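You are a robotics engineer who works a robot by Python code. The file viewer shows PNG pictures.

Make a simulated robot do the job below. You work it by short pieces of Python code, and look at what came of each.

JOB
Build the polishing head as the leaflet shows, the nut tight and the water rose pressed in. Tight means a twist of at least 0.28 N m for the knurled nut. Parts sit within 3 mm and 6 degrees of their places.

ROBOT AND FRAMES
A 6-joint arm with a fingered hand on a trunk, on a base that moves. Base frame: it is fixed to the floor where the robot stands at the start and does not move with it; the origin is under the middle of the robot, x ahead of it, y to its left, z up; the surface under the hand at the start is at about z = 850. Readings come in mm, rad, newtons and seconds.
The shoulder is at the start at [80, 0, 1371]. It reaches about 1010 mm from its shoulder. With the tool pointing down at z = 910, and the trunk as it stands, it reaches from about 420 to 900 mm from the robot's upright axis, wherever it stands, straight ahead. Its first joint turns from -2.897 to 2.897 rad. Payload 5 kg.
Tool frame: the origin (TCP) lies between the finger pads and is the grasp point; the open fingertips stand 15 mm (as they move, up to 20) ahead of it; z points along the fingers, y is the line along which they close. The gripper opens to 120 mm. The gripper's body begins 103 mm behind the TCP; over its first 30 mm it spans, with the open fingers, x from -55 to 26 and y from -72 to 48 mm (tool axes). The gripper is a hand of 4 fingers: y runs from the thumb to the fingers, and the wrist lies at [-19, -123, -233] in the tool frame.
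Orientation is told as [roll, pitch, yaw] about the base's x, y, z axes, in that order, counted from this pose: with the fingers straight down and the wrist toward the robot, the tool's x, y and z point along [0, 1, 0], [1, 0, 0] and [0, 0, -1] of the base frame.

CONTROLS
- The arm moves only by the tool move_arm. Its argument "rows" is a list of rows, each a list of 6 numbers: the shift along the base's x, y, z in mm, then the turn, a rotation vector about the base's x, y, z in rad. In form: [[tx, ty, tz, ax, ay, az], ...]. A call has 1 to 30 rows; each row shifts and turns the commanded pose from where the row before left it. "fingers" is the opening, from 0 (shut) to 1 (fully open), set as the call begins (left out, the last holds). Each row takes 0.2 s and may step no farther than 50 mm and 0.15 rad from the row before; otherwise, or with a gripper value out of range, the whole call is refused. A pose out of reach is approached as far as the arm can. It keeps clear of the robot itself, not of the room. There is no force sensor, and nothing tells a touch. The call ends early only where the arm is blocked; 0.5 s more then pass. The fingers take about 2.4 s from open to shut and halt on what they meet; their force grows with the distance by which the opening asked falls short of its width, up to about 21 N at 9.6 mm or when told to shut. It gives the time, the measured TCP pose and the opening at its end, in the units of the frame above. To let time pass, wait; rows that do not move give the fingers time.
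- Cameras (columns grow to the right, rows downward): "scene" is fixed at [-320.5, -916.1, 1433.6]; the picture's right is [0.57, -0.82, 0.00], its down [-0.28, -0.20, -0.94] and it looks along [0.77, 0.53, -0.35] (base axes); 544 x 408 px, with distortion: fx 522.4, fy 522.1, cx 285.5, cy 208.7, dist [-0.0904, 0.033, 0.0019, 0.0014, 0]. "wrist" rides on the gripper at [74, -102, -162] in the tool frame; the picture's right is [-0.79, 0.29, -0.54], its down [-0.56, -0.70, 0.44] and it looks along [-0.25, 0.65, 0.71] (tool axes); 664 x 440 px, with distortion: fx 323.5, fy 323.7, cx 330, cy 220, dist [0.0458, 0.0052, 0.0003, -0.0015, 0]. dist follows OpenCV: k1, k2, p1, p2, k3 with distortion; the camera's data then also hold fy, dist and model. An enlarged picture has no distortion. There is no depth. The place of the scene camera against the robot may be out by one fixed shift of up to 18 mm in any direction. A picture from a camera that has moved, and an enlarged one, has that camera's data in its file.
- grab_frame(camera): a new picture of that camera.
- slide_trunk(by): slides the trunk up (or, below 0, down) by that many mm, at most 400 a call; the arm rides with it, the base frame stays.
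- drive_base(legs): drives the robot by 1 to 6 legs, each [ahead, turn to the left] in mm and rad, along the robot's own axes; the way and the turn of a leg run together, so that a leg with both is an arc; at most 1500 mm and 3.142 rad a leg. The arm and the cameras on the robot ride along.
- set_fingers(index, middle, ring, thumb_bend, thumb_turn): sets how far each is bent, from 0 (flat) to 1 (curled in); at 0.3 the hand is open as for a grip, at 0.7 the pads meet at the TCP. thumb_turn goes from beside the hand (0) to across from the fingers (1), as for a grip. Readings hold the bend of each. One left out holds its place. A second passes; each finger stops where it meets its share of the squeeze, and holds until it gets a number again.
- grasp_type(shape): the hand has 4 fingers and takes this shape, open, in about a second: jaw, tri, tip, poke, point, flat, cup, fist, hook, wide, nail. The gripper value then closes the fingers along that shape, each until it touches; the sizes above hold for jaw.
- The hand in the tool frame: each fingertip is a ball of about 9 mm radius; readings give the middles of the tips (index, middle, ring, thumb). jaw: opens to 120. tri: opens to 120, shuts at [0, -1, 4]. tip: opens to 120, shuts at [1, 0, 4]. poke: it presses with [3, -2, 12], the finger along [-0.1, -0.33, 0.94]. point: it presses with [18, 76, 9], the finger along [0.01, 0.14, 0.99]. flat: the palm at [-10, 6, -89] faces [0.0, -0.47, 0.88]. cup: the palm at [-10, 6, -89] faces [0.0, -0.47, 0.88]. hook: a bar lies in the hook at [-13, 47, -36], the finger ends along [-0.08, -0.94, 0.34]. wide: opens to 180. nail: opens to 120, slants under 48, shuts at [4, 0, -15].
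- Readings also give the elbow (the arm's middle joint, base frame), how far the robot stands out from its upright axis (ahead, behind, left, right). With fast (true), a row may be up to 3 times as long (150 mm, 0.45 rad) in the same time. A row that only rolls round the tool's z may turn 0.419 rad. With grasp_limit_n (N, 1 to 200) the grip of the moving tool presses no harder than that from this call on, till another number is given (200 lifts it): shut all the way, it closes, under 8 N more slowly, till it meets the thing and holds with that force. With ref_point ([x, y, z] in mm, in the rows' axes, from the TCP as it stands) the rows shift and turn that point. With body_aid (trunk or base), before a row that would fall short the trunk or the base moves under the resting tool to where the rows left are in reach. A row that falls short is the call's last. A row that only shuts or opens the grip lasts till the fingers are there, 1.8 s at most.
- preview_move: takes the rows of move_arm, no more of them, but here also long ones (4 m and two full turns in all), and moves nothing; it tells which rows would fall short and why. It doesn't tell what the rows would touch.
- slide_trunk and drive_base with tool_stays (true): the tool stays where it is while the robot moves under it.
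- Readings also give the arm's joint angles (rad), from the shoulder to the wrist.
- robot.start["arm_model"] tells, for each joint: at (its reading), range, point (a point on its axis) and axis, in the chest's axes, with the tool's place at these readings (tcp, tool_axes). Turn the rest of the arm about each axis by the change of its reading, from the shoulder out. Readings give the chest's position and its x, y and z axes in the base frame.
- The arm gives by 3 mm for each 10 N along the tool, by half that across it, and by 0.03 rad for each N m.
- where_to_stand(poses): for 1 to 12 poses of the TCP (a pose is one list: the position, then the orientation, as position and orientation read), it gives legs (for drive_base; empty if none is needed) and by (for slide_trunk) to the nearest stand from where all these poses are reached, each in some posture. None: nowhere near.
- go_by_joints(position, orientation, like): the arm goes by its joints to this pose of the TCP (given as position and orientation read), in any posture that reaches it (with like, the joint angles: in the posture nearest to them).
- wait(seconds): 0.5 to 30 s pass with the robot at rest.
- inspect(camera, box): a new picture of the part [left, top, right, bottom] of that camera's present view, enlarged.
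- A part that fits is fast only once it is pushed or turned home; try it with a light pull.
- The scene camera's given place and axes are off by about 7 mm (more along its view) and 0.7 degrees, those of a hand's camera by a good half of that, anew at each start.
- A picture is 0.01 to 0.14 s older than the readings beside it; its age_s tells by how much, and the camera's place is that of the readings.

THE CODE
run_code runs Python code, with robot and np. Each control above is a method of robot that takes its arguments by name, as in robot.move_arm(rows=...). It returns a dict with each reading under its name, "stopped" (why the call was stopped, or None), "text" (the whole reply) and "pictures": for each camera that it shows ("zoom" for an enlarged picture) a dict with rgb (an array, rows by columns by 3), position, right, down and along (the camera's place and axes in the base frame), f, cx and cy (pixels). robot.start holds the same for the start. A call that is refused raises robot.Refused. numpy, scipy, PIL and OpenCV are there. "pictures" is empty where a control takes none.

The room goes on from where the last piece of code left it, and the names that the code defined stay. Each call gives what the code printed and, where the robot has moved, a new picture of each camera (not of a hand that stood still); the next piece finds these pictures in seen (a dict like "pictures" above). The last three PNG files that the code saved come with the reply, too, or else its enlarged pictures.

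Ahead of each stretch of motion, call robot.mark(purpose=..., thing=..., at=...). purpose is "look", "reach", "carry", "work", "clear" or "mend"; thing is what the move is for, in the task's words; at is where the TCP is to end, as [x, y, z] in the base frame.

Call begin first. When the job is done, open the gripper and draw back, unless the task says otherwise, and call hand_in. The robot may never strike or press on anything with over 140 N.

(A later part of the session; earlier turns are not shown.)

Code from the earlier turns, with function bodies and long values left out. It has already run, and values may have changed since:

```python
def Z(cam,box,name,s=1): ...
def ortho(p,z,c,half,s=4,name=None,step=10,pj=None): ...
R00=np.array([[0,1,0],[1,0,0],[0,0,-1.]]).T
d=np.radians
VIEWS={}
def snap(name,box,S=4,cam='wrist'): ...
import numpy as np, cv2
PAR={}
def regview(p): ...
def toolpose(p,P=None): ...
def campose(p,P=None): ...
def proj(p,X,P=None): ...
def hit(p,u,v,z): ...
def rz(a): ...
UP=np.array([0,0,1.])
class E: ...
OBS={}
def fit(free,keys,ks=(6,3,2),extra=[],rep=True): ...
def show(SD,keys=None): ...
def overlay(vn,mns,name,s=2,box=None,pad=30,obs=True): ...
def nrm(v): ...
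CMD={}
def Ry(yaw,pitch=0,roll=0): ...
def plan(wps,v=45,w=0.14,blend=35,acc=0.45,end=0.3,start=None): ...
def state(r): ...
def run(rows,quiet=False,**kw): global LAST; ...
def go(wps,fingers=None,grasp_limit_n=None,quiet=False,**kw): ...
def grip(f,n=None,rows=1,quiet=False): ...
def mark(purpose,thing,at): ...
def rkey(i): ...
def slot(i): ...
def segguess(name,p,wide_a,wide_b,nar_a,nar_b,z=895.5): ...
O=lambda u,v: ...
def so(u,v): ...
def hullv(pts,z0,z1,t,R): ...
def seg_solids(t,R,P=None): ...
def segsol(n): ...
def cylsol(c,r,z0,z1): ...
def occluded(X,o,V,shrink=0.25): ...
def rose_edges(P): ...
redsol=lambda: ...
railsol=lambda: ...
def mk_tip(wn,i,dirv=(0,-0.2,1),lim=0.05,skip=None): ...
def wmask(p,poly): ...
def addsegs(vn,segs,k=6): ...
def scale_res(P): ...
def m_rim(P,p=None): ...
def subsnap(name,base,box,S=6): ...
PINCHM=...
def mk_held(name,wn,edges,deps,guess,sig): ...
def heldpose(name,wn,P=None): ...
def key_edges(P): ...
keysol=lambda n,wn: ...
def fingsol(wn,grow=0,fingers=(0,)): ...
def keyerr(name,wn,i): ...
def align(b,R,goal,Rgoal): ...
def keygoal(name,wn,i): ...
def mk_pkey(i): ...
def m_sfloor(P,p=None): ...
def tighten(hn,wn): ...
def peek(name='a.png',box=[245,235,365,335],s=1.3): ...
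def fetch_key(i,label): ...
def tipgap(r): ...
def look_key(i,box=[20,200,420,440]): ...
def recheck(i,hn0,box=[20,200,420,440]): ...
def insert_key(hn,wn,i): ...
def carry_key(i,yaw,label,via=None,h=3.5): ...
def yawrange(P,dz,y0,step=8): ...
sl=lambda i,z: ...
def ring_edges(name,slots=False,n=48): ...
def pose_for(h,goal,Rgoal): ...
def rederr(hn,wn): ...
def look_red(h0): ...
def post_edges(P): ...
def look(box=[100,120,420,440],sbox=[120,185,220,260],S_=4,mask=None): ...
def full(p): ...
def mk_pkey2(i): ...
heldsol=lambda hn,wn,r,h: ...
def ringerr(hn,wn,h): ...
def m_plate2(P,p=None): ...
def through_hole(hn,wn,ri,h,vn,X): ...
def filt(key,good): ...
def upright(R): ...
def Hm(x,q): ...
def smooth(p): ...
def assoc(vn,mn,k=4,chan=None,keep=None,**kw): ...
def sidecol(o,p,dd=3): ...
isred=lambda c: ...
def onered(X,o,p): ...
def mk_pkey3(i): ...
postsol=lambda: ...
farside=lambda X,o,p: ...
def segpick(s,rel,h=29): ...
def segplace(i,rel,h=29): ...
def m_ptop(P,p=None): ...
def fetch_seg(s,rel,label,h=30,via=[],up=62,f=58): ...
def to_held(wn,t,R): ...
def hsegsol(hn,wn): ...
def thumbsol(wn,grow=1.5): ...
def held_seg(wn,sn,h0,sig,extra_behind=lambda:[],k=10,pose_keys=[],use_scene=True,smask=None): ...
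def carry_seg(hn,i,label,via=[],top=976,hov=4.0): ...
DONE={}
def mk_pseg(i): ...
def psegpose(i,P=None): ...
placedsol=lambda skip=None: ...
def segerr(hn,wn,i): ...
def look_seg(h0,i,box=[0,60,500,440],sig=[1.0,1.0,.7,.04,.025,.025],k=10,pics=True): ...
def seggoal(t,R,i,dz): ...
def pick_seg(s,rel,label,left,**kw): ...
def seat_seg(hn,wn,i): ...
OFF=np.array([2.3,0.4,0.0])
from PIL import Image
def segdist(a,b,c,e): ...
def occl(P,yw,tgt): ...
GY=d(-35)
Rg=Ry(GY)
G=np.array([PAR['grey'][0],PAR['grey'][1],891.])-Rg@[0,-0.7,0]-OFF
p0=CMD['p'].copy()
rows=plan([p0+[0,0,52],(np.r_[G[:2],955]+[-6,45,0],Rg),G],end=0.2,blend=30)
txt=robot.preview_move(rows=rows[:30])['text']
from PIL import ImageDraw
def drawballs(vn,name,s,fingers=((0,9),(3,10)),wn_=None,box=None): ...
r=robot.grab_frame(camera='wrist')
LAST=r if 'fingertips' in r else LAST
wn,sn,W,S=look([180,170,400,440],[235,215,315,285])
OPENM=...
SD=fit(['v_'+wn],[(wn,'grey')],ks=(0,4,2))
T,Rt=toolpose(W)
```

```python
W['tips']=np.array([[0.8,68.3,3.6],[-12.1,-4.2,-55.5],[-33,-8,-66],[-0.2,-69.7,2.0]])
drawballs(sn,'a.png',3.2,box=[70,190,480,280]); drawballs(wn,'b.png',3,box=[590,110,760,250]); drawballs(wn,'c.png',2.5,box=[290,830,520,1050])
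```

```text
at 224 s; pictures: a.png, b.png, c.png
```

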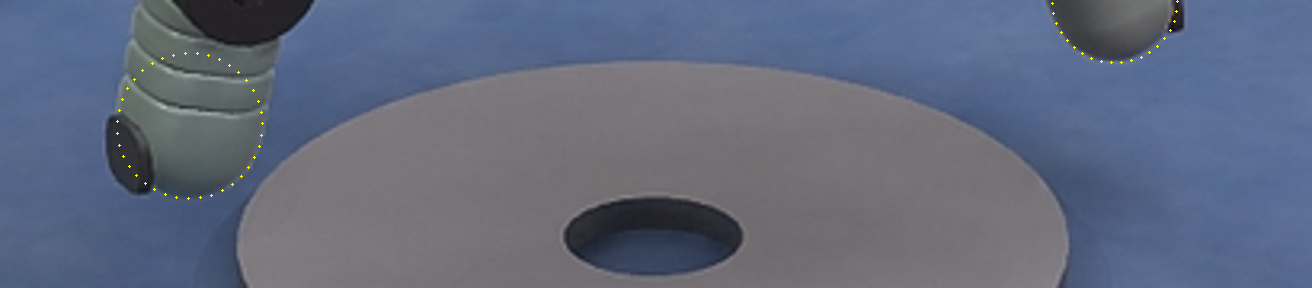

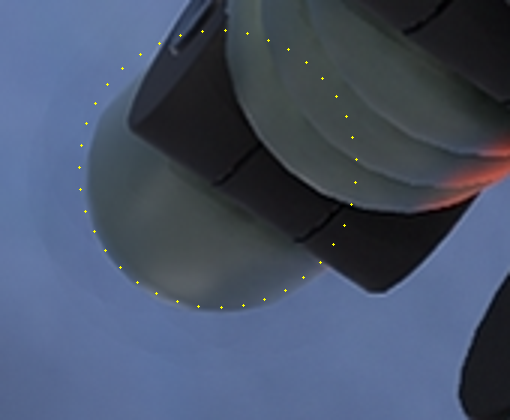

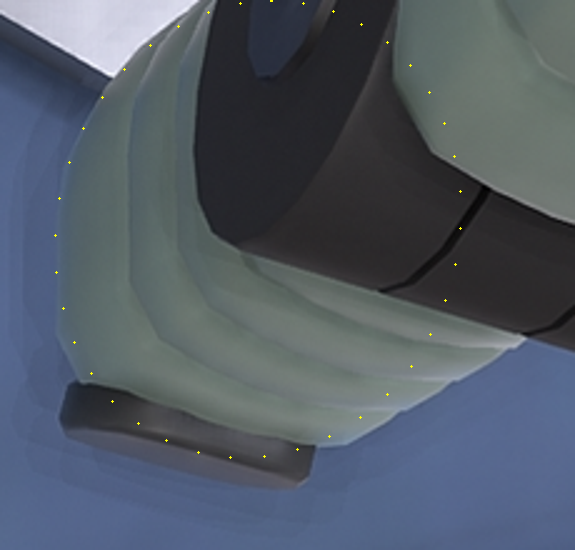

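```python
T,Rt=toolpose(W); e=Rt.T@(PAR['grey'][:3]-T); dl=Rt@np.array([e[0]-0.15,e[1]+0.35,0]); dl[2]=0
g=CMD['p']+dl+[0,0,-(T[2]-12.2-856.0)-0.9]; print(g)
mark('reach','grey clamp disc',g); r=go([g+[0,0,11],g],v=9,blend=3,acc=0.45,end=0.3)
S1=snap('s52a',[235,215,315,285],5.4,'scene'); regview(S1); overlay('s52a',['grey'],'b.png',1.8,pad=100)
r=grip(0,17)
wn,sn,W,S=look([180,170,400,440],[235,215,315,285]); W['masks']=[wmask(W,OPENM)]
overlay(wn,['grey'],'a.png',0.8,pad=200); overlay(sn,['grey'],'c.png',1.8,pad=100)
```

```text
[ 622.5488 -213.6527  867.2125]
t 225.0 tcp [ 624.9 -214.5  867.5] cmd [ 622.5 -213.7  867.2] ori [-0.003  0.002 -0.601] cmd [ 0.     0.    -0.611] gap 113.8 chest z 1455.2 stopped None
   tips [[-0.3, 68.3, 2.4], [-11.4, -4.3, -55.3], [-33.0, -8.1, -65.6], [-0.2, -68.0, 2.0]] q [-0.298, -0.012, 0.0, 1.854, -0.44, -1.368, 0.749]
t 225.7 tcp [ 626.3 -213.   868.8] cmd [ 622.5 -213.7  867.2] ori [-0.001  0.002 -0.601] cmd [ 0.     0.    -0.611] gap 105.5 chest z 1455.2 stopped None
   tips [[-0.2, 64.4, 4.7], [-10.8, -3.9, -55.5], [-33.0, -8.1, -65.6], [-0.2, -63.7, 2.9]] q [-0.298, -0.012, 0.0, 1.855, -0.44, -1.372, 0.747]
w52 (1072, 881, 3) cam in tool [  72.443  -101.5103 -161.8698] [-0.7876  0.2881 -0.5447 -0.561  -0.701   0.4403 -0.255   0.6524  0.7137]
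at 226 s; pictures: scene, wrist, b.png, a.png, c.png
```

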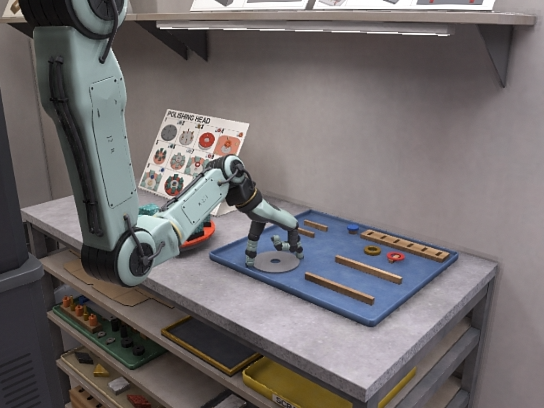

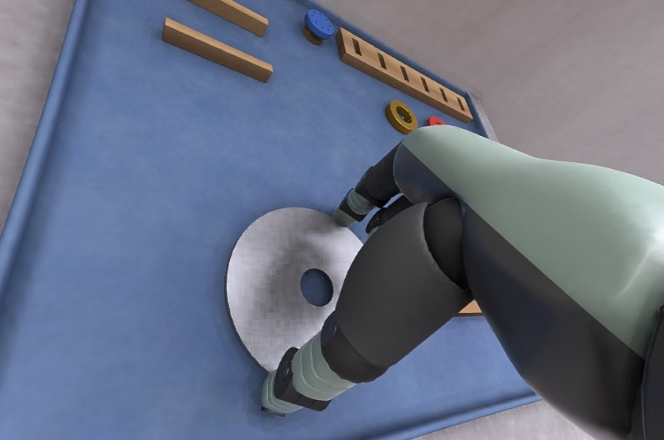

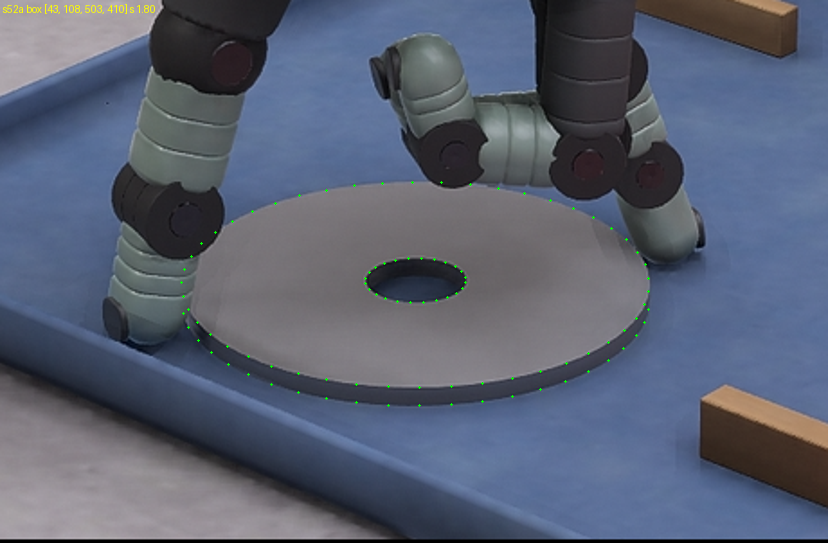

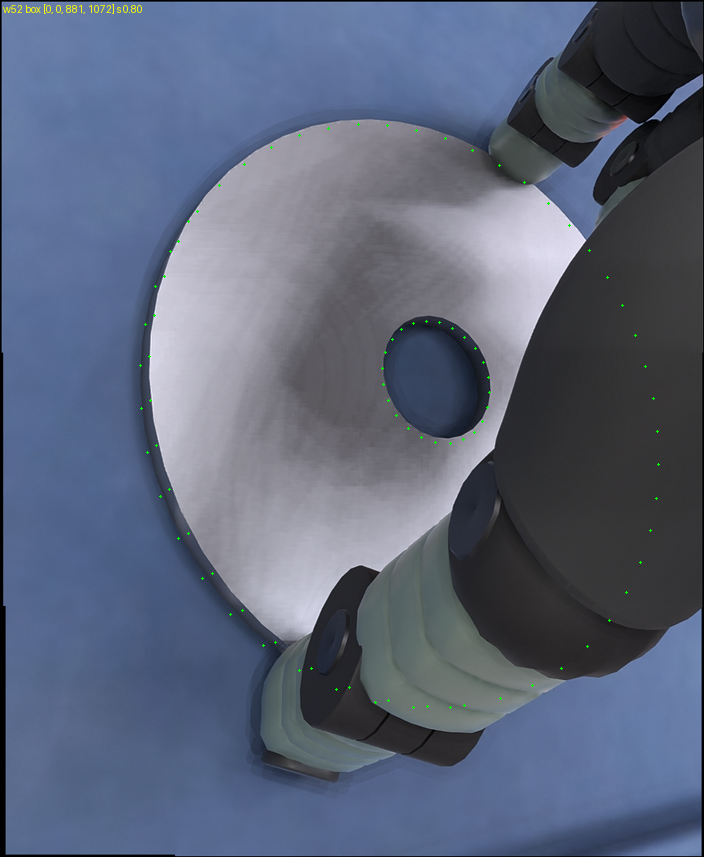

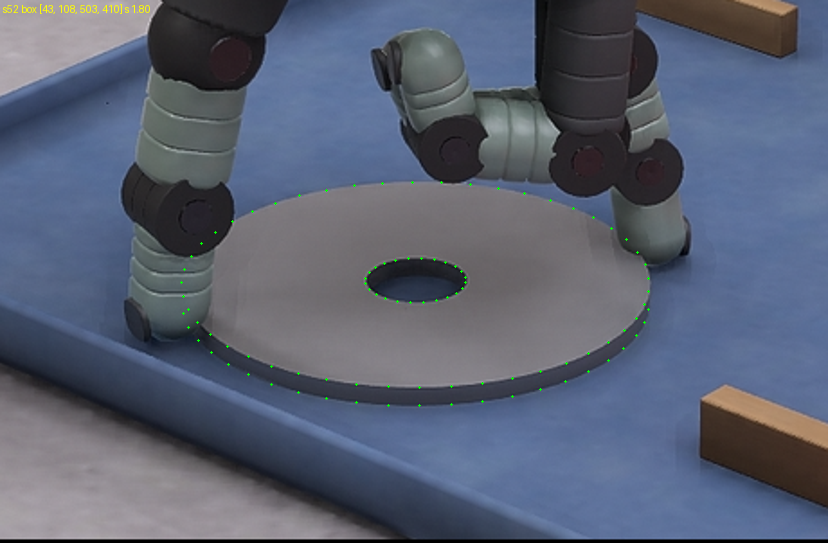

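```python
assoc(wn,'grey',k=10,sil=True,sig=0.8); SD=fit(['v_'+wn],[(wn,'grey')],ks=(0,5,2)); T,Rt=toolpose(W)
print('T',T,'disc in tool',Rt.T@(PAR['grey'][:3]-T),'ball heights',[(T+Rt@W['tips'][j])[2]-856 for j in (0,3)])
grey_edges=ring_edges('grey'); h0=to_held(wn,PAR['grey'][:3].copy(),Ry(GY)@R00.T); print(h0); HG0=h0.copy()
mark('carry','grey clamp disc',[576,103.5,905]); r=go([CMD['p']+[0,0,11]],v=5,acc=0.5,end=0.6)
def look_grey(h0,sbox,box=[180,170,400,440],sig=[1,1,1.5,.001,.05,.03],k=12,scene=True):
    wn,sn,W,S=look(box,sbox); W['masks']=[wmask(W,OPENM)]; hn='hg'+wn; mk_held(hn,wn,grey_edges,['grey_d'],h0,sig); ks=[(wn,hn)]
    assoc(wn,hn,k=k,sil=True,sig=0.8,solids=lambda:fingsol(wn,2,(0,)))
    SD=fit([hn],ks,ks=(0,6,3),rep=False)
    if scene and assoc(sn,hn,k=4,sig=0.6,solids=lambda:fingsol(wn,3,(0,1,2))+placedsol()): ks.append((sn,hn))
    SD=fit([hn,'v_'+wn],ks,ks=(0,3,2)); show(SD); overlay(wn,[hn],'a.png',0.8,pad=100); overlay(sn,[hn],'b.png',1.8,pad=100)
    return hn,wn,sn
hn,wn,sn=look_grey(h0,[235,215,315,285])
```

```text
('w52', 'grey') 59 med 0.11; 
T [ 625.0103 -214.0715  868.0299] disc in tool [-0.6948 -0.2324  7.418 ] ball heights [np.float64(7.20559770523505), np.float64(9.25448548100394)]
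[-0.2324 -0.6948 -7.418  -0.0091  0.0038 -0.0019]
t 227.0 tcp [ 626.  -212.3  879.5] cmd [ 622.5 -213.7  878.2] ori [-0.001  0.002 -0.601] cmd [ 0.     0.    -0.611] gap 96.8 chest z 1455.1 stopped None
   tips [[0.1, 55.0, 5.4], [-11.0, -4.4, -58.2], [-33.6, -7.7, -68.0], [-0.6, -54.4, 4.4]] q [-0.3, -0.007, 0.0, 1.881, -0.438, -1.4, 0.735]
w53 (1072, 881, 3) cam in tool [  71.7124 -102.2224 -162.0677] [-0.7876  0.2887 -0.5444 -0.5607 -0.7021  0.4388 -0.2555  0.6509  0.7149]
('w53', 'hgw53') 18 med 0.44; ('s53', 'hgw53') 10 med 0.44; 
  hgw53 [-1.5525 -0.5727 -7.4889 -0.0091 -0.0355  0.0152] +- [0.157 0.062 0.321 0.001 0.007 0.005]
  v_w53 [ 0.2205  0.0778  0.1693  0.      0.     -0.    ] +- [0.463 0.373 0.411 0.    0.    0.   ]
at 227 s; pictures: scene, wrist, a.png, b.png
```

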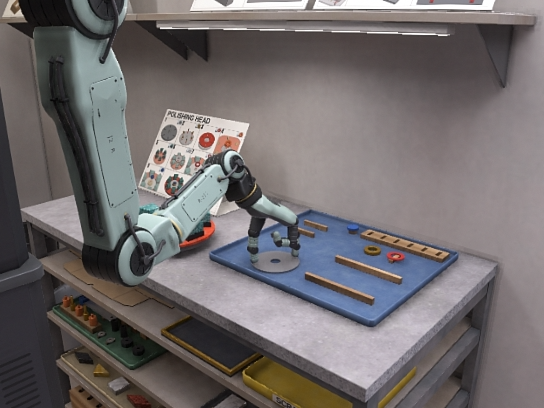

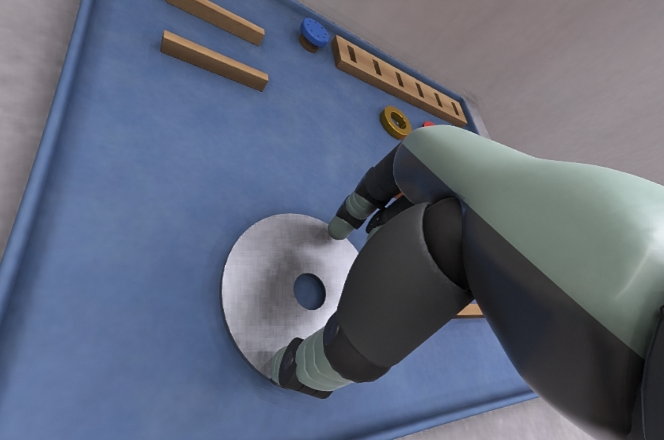

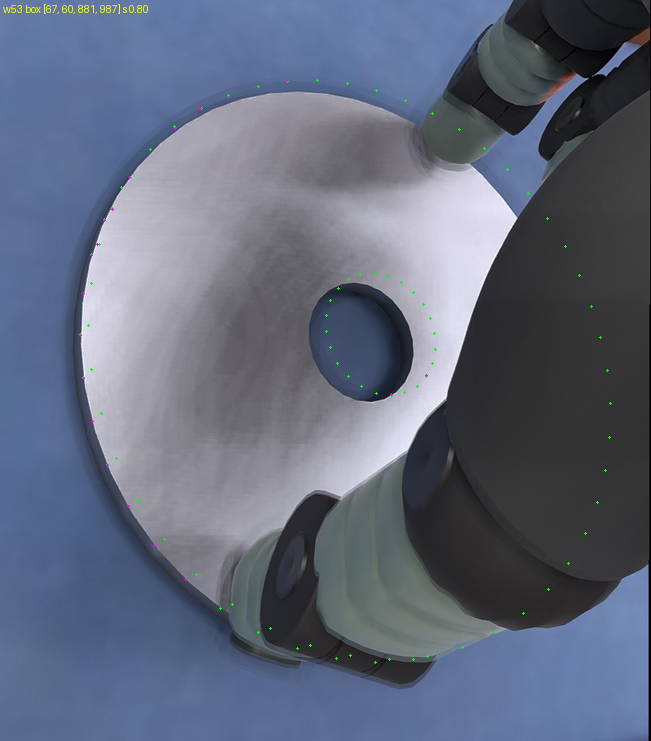

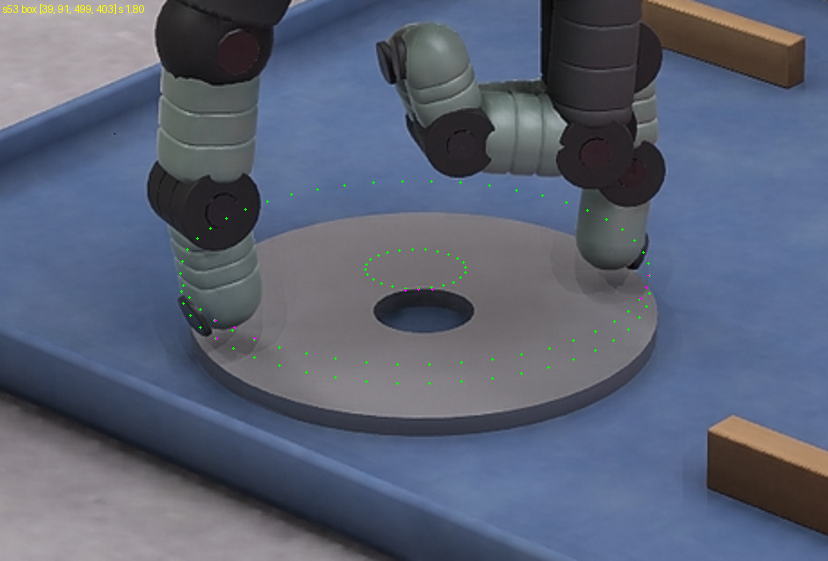

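```python
OBS.pop((wn,hn),None); OBS.pop((sn,hn),None)
assoc(wn,'grey',k=8,sil=True,sig=0.8,solids=lambda:fingsol(wn,2,(0,))); assoc(sn,'grey',k=3,sig=0.6,solids=lambda:fingsol(wn,3,(0,3)))
old=PAR['grey'].copy(); SD=fit(['grey'],[(sn,'grey')],ks=(0,3,2)); show(SD); print(PAR['grey']-old)
Rg=Ry(GY); C=PAR['grey'][:3].copy(); G=np.array([C[0],C[1],890.])-Rg@[0,35.8,0]-Rg@[2,0,0]-OFF
mark('mend','grey clamp disc',G); r=go([CMD['p']+[0,0,7],G],blend=5,v=20)
r=robot.grasp_type(shape='nail'); state(r)
r=grip(48/120); print(r['text'])
wn,sn,W,S=look([200,160,400,400],[230,215,310,285])
drawballs(sn,'b.png',2.0,fingers=((0,8.7),(3,10))); drawballs(wn,'a.png',0.9,fingers=((0,8.7),(3,10)))
```

```text
('s53', 'grey') 79 med 0.07; 
  grey [ 623.9498 -215.0426  860.9749    0.    ] +- [1.02  0.738 0.633 0.   ]
[-0.448  -0.5151  0.3598  0.    ]
t 228.7 tcp [ 593.8 -195.8  891. ] cmd [ 591.2 -196.5  890. ] ori [-0.001  0.002 -0.601] cmd [ 0.     0.    -0.611] gap 49.4 chest z 1455.1 stopped None
   tips [[-0.5, 31.0, 5.4], [-11.1, -4.3, -56.6], [-33.1, -8.8, -64.3], [0.5, -37.3, 4.0]] q [-0.365, -0.066, 0.0, 1.981, -0.464, -1.461, 0.773]
t 229.6 tcp [ 593.9 -195.8  891. ] cmd [ 591.2 -196.5  890. ] ori [-0.001  0.002 -0.601] cmd [ 0.     0.    -0.611] gap 108.0 chest z 1455.1 stopped None
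   tips [[0.8, 67.0, 2.8], [-11.1, -4.3, -56.6], [-33.1, -8.8, -64.3], [0.8, -68.0, 3.2]] q [-0.365, -0.066, 0.0, 1.979, -0.463, -1.461, 0.773]
t 231.3 tcp [ 593.9 -195.9  890.9] cmd [ 591.2 -196.5  890. ] ori [-0.001  0.002 -0.601] cmd [ 0.     0.    -0.611] gap 48.2 chest z 1455.1 stopped None
   tips [[2.2, 32.7, -15.5], [-11.1, -4.3, -56.6], [-33.1, -8.8, -64.3], [3.4, -34.0, -17.0]] q [-0.365, -0.066, 0.0, 1.979, -0.463, -1.461, 0.773]
time: 231.3
position: [593.9, -195.9, 890.9]
orientation: [-0.001, 0.002, -0.601]
finger_gap: 48.2
shape: nail
bend: [0.63, 0.93, 0.95, 0.43, 1.0]
fingertips: [[2.2, 32.7, -15.5], [-11.1, -4.3, -56.6], [-33.1, -8.8, -64.3], [3.4, -34.0, -17.0]]
joint angles: [-0.365, -0.066, 0.0, 1.979, -0.463, -1.461, 0.773]
elbow: [155.8, -219.7, 1047.4]
joints allow a turn about the tool's z of: [0.873, -2.269]
trunk travel left (down, up): [-735.0, 105.0]
robot x, y, heading: [69.3, -210.1, -0.138]
stands out: [597.0, 296.0, 338.0, 338.0]
chest position: [68.0, -208.8, 1455.1]
chest axes: [[0.9907, -0.1358, 0.0], [0.1358, 0.9907, 0.0], [0.0, 0.0, 1.0]]
w54 (957, 800, 3) cam in tool [  74.4124 -101.6432 -160.0715] [-0.7877  0.2877 -0.5448 -0.5604 -0.702   0.4395 -0.256   0.6515  0.7142]
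at 231 s; pictures: scene, wrist, b.png, a.png
```

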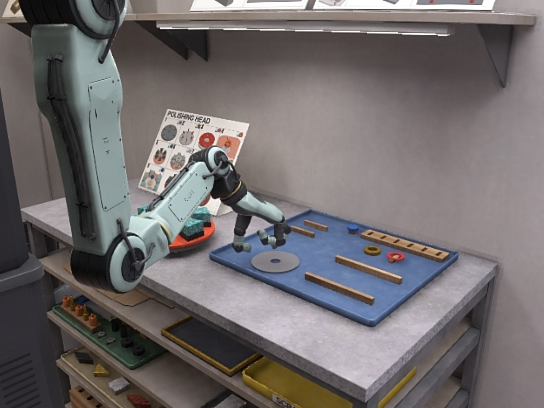

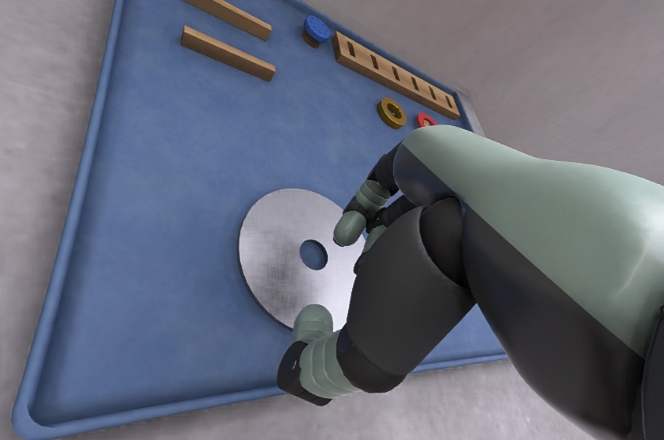

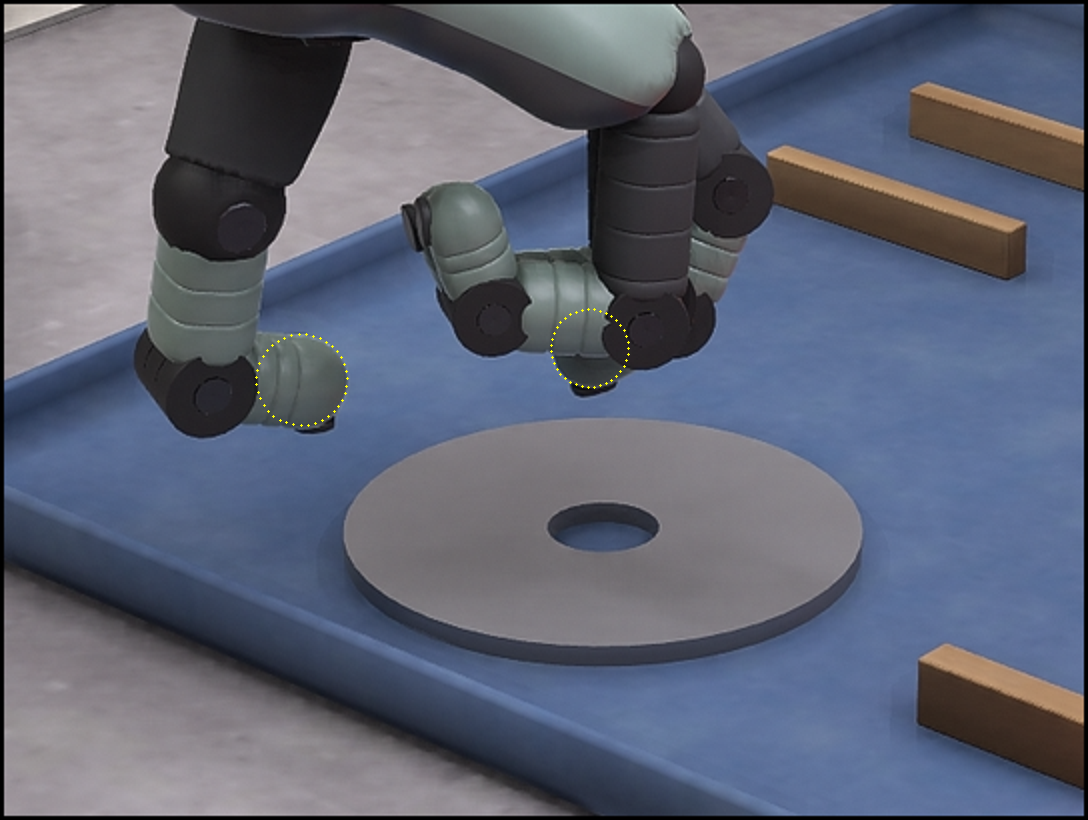

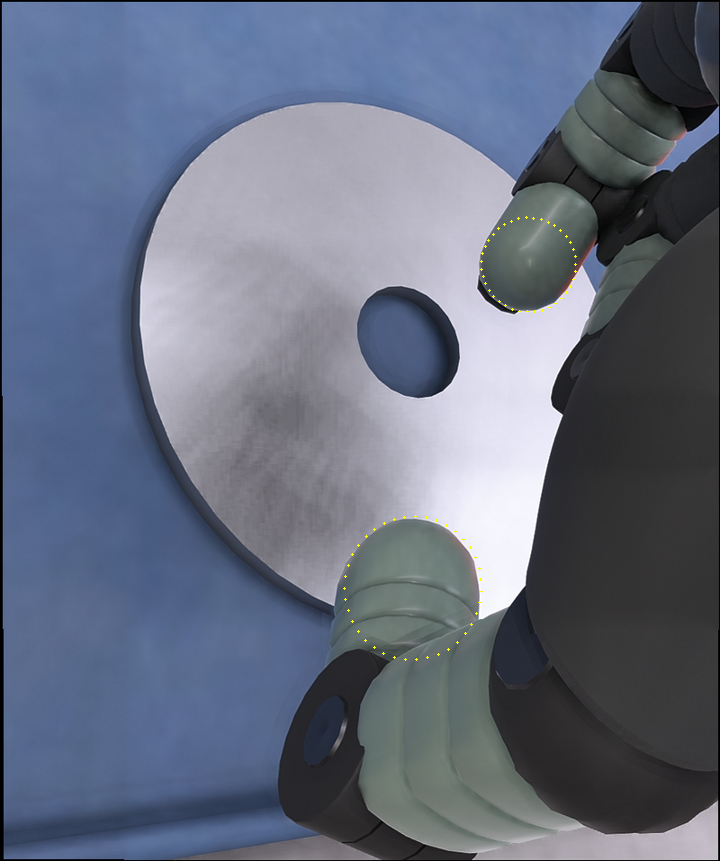

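```python
NAILM=[(333,235),(345,205),(395,135),(430,120),(664,150),(664,440),(272,440),(272,360),(292,335),(298,305),(325,300),(345,318),(352,262),(335,250)]
W['masks']=[wmask(W,NAILM)]
assoc(wn,'grey',k=8,sil=True,sig=0.8); SD=fit(['v_'+wn,'grey'],[(wn,'grey'),(sn,'grey')] if assoc(sn,'grey',k=3,sig=0.6) else [],ks=(0,4,2)); show(SD)
T,Rt=toolpose(W); print('T',T,'T-cmd',T-CMD['p'], 'disc in tool',Rt.T@(PAR['grey'][:3]-T))
Wf=snap('w54f',[0,0,664,440],2); regview(Wf); PAR['v_w54f'][:]=PAR['v_'+wn]
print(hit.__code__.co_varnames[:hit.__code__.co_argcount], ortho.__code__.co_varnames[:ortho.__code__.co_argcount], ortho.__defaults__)
Z('wrist',[315,180,395,260],'a.png',1.5); Z('scene',[255,225,295,255],'b.png',1.6); Z('scene',[225,230,265,260],'c.png',1.6)
```

```text
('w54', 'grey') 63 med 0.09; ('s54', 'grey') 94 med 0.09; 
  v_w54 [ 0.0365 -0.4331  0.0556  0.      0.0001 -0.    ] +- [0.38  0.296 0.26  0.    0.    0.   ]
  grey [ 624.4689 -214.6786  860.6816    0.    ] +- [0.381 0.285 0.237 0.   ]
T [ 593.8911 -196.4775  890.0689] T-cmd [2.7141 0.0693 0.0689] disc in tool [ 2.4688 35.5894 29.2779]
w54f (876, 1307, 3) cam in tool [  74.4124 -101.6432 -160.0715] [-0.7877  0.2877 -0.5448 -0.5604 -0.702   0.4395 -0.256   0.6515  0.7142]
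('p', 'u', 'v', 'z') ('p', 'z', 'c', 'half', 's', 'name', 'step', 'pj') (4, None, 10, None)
at 231 s; pictures: a.png, b.png, c.png
```

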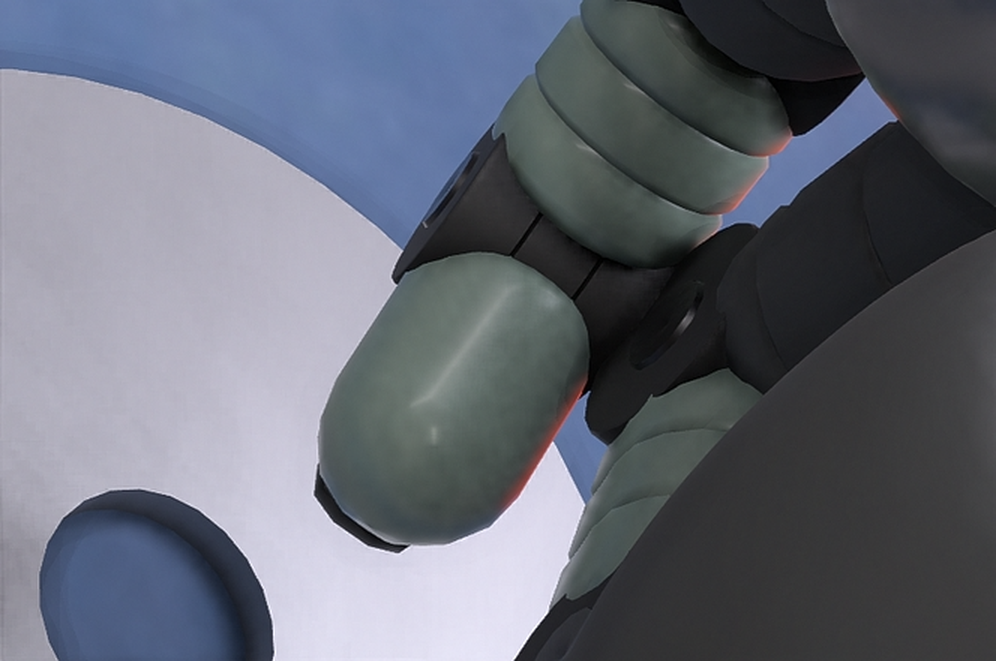

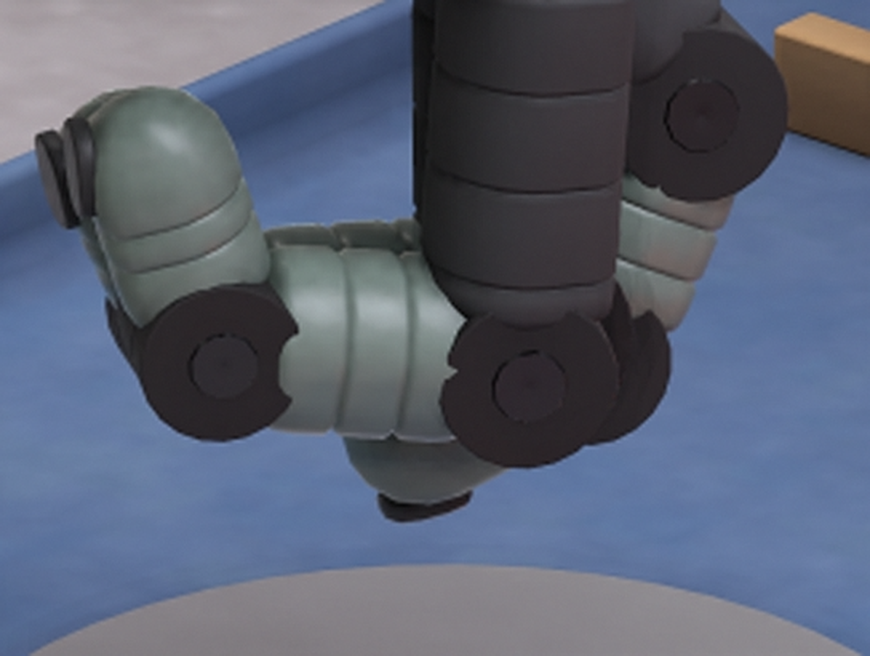

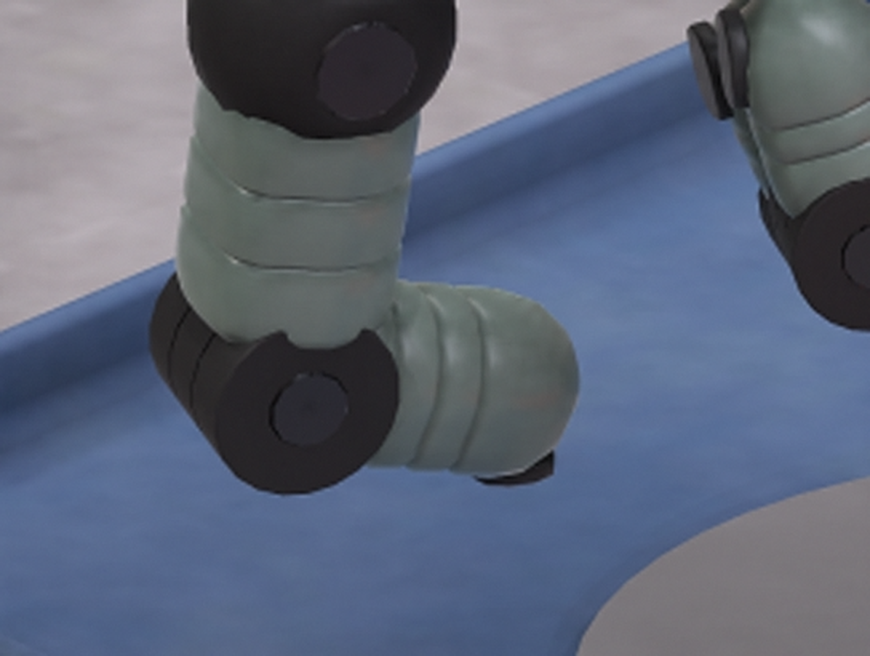

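```python
Wz=snap('w54z',[315,180,395,260],6); regview(Wz); PAR['v_w54z'][:]=PAR['v_'+wn]
Sz=snap('s54z',[255,225,295,255],6,'scene'); regview(Sz)
print(Wz['rgb'].shape,Sz['rgb'].shape)
def drawpts(V,pts,name,s,box=None):
    im=Image.fromarray(np.asarray(V['rgb']).astype('uint8')); box=box or [0,0,*im.size]; im=im.crop(box); im=im.resize((int(im.size[0]*s),int(im.size[1]*s)),Image.BICUBIC); dr=ImageDraw.Draw(im)
    for X,col in pts:
        for u,v in proj(V,np.atleast_2d(X)):
            u=(u+.5-box[0])*s; v=(v+.5-box[1])*s; dr.ellipse([u-1.2,v-1.2,u+1.2,v+1.2],fill=col)
    im.save(name)
T,Rt=toolpose(W); tip=np.array(W['tips'][0]); th=np.linspace(0,2*np.pi,36)[:,None]
pts=[]
for sl,L,col in [(60,18,(255,255,0)),(75,22,(0,255,0)),(60,22,(255,0,255))]:
    D=tip+L*np.array([0,np.sin(d(sl)),-np.cos(d(sl))])
    for sx in (-9,9):
        pts.append((T+(D+[sx,0,0]+8.7*(np.cos(th)*[0,1,0]+np.sin(th)*[0,0,1]))@Rt.T,col)); pts.append((T+(D+[sx,0,0])@Rt.T,col))
drawpts(Wz,pts,'a.png',1.6); drawpts(Sz,pts,'b.png',1.8)
ortho(Wf,866,[570,-190],70,5,'c.png',pj=proj)
```

```text
w54z (481, 664, 3) cam in tool [  74.4124 -101.6432 -160.0715] [-0.7877  0.2877 -0.5448 -0.5604 -0.702   0.4395 -0.256   0.6515  0.7142]
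(481, 664, 3) (410, 544, 3)
at 231 s; pictures: a.png, b.png, c.png
```

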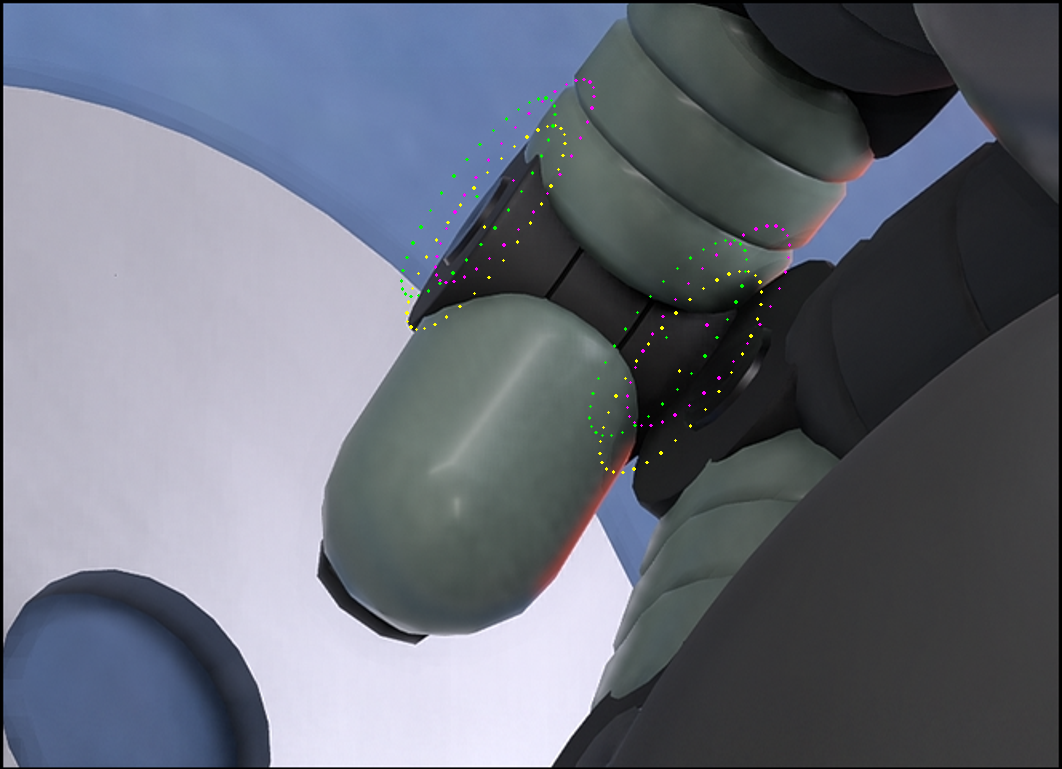

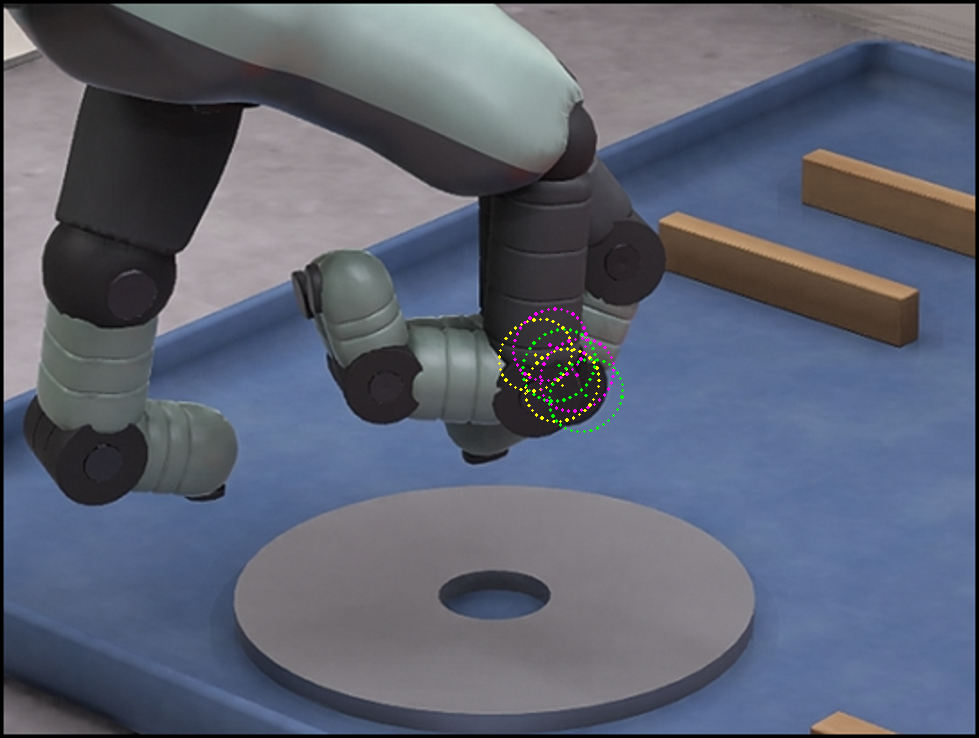

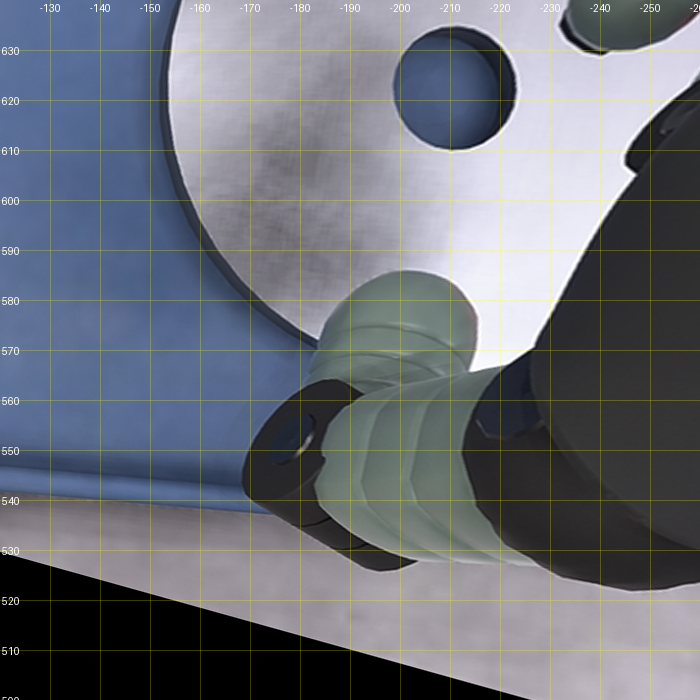

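```python
C=PAR['grey'][:3].copy(); NY=d(-58); Rn=Ry(NY); off=toolpose(W)[0]-CMD['p']; print(off)
Rn_act=rz(0.004)@Rn
G=np.r_[(C-Rn_act@[2.3,35.4,0]-off)[:2],849.8]
rows=plan([(G+[0,0,19],Rn),G],v=9,w=0.1,blend=3,acc=0.45,end=0.25)
txt=robot.preview_move(rows=rows[:30])['text']; print(len(rows),txt); assert txt.startswith('every')
mark('mend','grey clamp disc',G); r=run(rows)
wn,sn,W,S=look([200,160,400,400],[230,220,310,285]); W['masks']=[wmask(W,NAILM)]
assoc(wn,'grey',k=8,sil=True,sig=0.8,tags=['otop','obot']); SD=fit(['v_'+wn],[(wn,'grey')],ks=(0,4,2)); show(SD)
T,Rt=toolpose(W); print('T',T,'T-cmd',T-CMD['p'], 'disc in tool',Rt.T@(PAR['grey'][:3]-T))
overlay(wn,['grey'],'a.png',0.9,pad=100); overlay(sn,['grey'],'b.png',2,pad=100)
```

```text
[2.7141 0.0693 0.0689]
9 every row is in reach
fingertips at the last pose, as now bent (base frame): [[623.0, -213.0, 865.0], [592.0, -189.0, 906.0], [571.0, -197.0, 915.0], [588.0, -156.0, 867.0]]
t 233.5 tcp [ 603.5 -185.3  851.1] cmd [ 600.9 -186.   849.8] ori [-0.006  0.001 -1.001] cmd [ 0.     0.    -1.012] gap 48.2 chest z 1455.2 stopped None
   tips [[2.2, 32.7, -15.5], [-11.1, -4.3, -56.6], [-33.1, -8.8, -64.3], [2.3, -34.3, -16.9]] q [-0.464, 0.04, 0.0, 1.744, -0.625, -1.602, 1.246]
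w55 (957, 800, 3) cam in tool [  71.1966 -101.3105 -162.0289] [-0.7898  0.2886 -0.5413 -0.5598 -0.6997  0.4438 -0.2507  0.6535  0.7142]
('w55', 'grey') 31 med 0.17; 
  v_w55 [ 0.2489 -0.4879 -0.859   0.0001  0.0001 -0.    ] +- [0.091 0.137 0.207 0.    0.    0.   ]
T [ 602.9819 -186.8294  850.2485] T-cmd [ 2.0518 -0.8005  0.4485] disc in tool [  3.0085  35.0436 -10.4408]
at 233 s; pictures: scene, wrist, a.png, b.png
```

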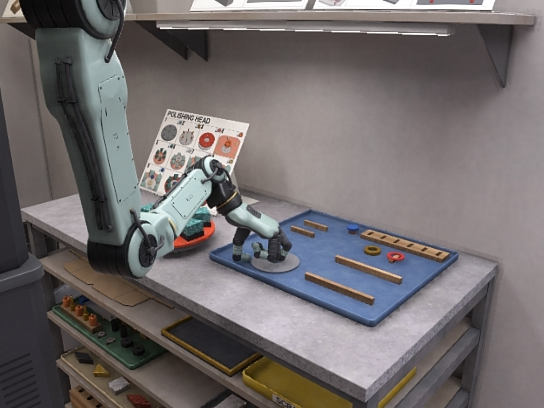

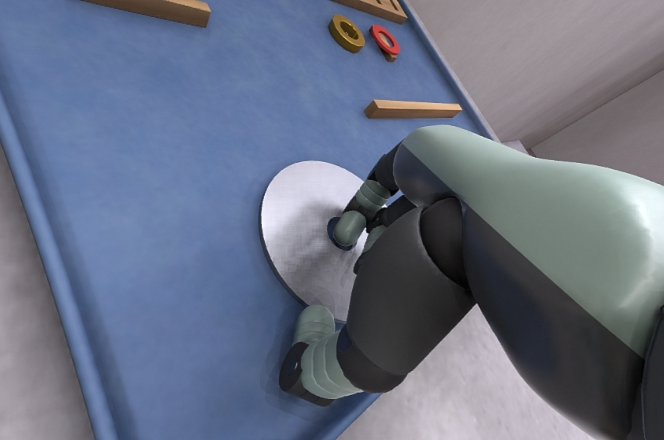

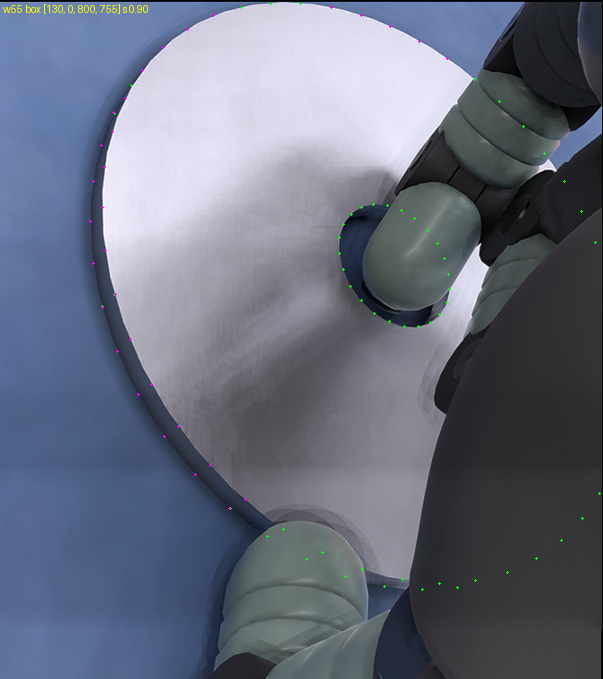

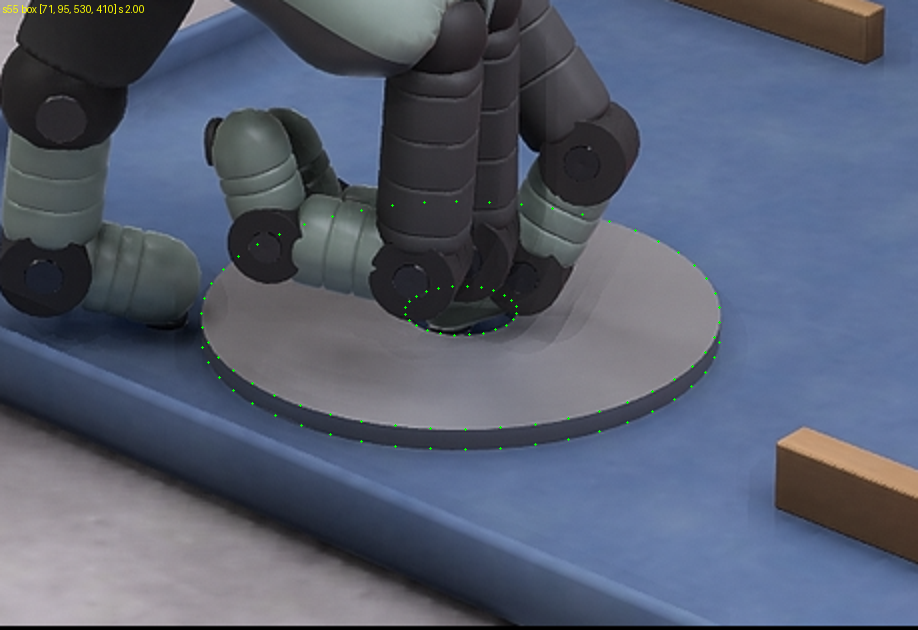

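```python
mark('mend','grey clamp disc',CMD['p']+[0,0,8])
r=go([CMD['p']+[0,0,-0.8]]); r=grip(0,8)
S1=snap('s56a',[230,220,310,285],5.4,'scene'); regview(S1); overlay('s56a',['grey'],'c.png',2,pad=100)
r=go([CMD['p']+[0,0,9]],v=5,acc=0.5,end=0.6)
wn,sn,W,S=look([200,140,400,400],[230,220,310,285]); W['masks']=[wmask(W,NAILM)]
overlay(wn,['grey'],'a.png',0.9,pad=100); overlay(sn,['grey'],'b.png',2,pad=100)
```

```text
t 234.0 tcp [ 603.6 -185.3  850.8] cmd [ 600.9 -186.   849. ] ori [-0.004  0.001 -1.001] cmd [ 0.     0.    -1.012] gap 48.2 chest z 1455.2 stopped None
   tips [[2.2, 32.7, -15.5], [-11.1, -4.3, -56.6], [-33.1, -8.8, -64.3], [2.3, -34.3, -16.9]] q [-0.464, 0.04, 0.0, 1.742, -0.625, -1.599, 1.248]
t 235.3 tcp [ 603.7 -185.5  851.3] cmd [ 600.9 -186.   849. ] ori [-0.004  0.001 -1.001] cmd [ 0.     0.    -1.012] gap 39.5 chest z 1455.2 stopped None
   tips [[2.6, 28.6, -15.2], [-11.4, -3.9, -63.5], [-33.3, -8.4, -72.0], [3.1, -30.3, -16.0]] q [-0.464, 0.04, 0.0, 1.744, -0.625, -1.6, 1.248]
t 236.4 tcp [ 603.  -187.5  857.1] cmd [ 600.9 -186.   858. ] ori [-0.006  0.002 -1.001] cmd [ 0.     0.    -1.012] gap 38.2 chest z 1456.2 stopped None
   tips [[2.4, 29.1, -14.1], [-10.5, -3.2, -68.6], [-33.5, -5.5, -77.9], [3.1, -30.3, -16.0]] q [-0.464, 0.044, 0.0, 1.763, -0.623, -1.62, 1.234]
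w56 (1037, 799, 3) cam in tool [  74.8406 -102.3437 -162.3476] [-0.7901  0.2897 -0.5403 -0.56   -0.6995  0.444  -0.2493  0.6533  0.7149]
at 236 s; pictures: scene, wrist, c.png, a.png, b.png
```

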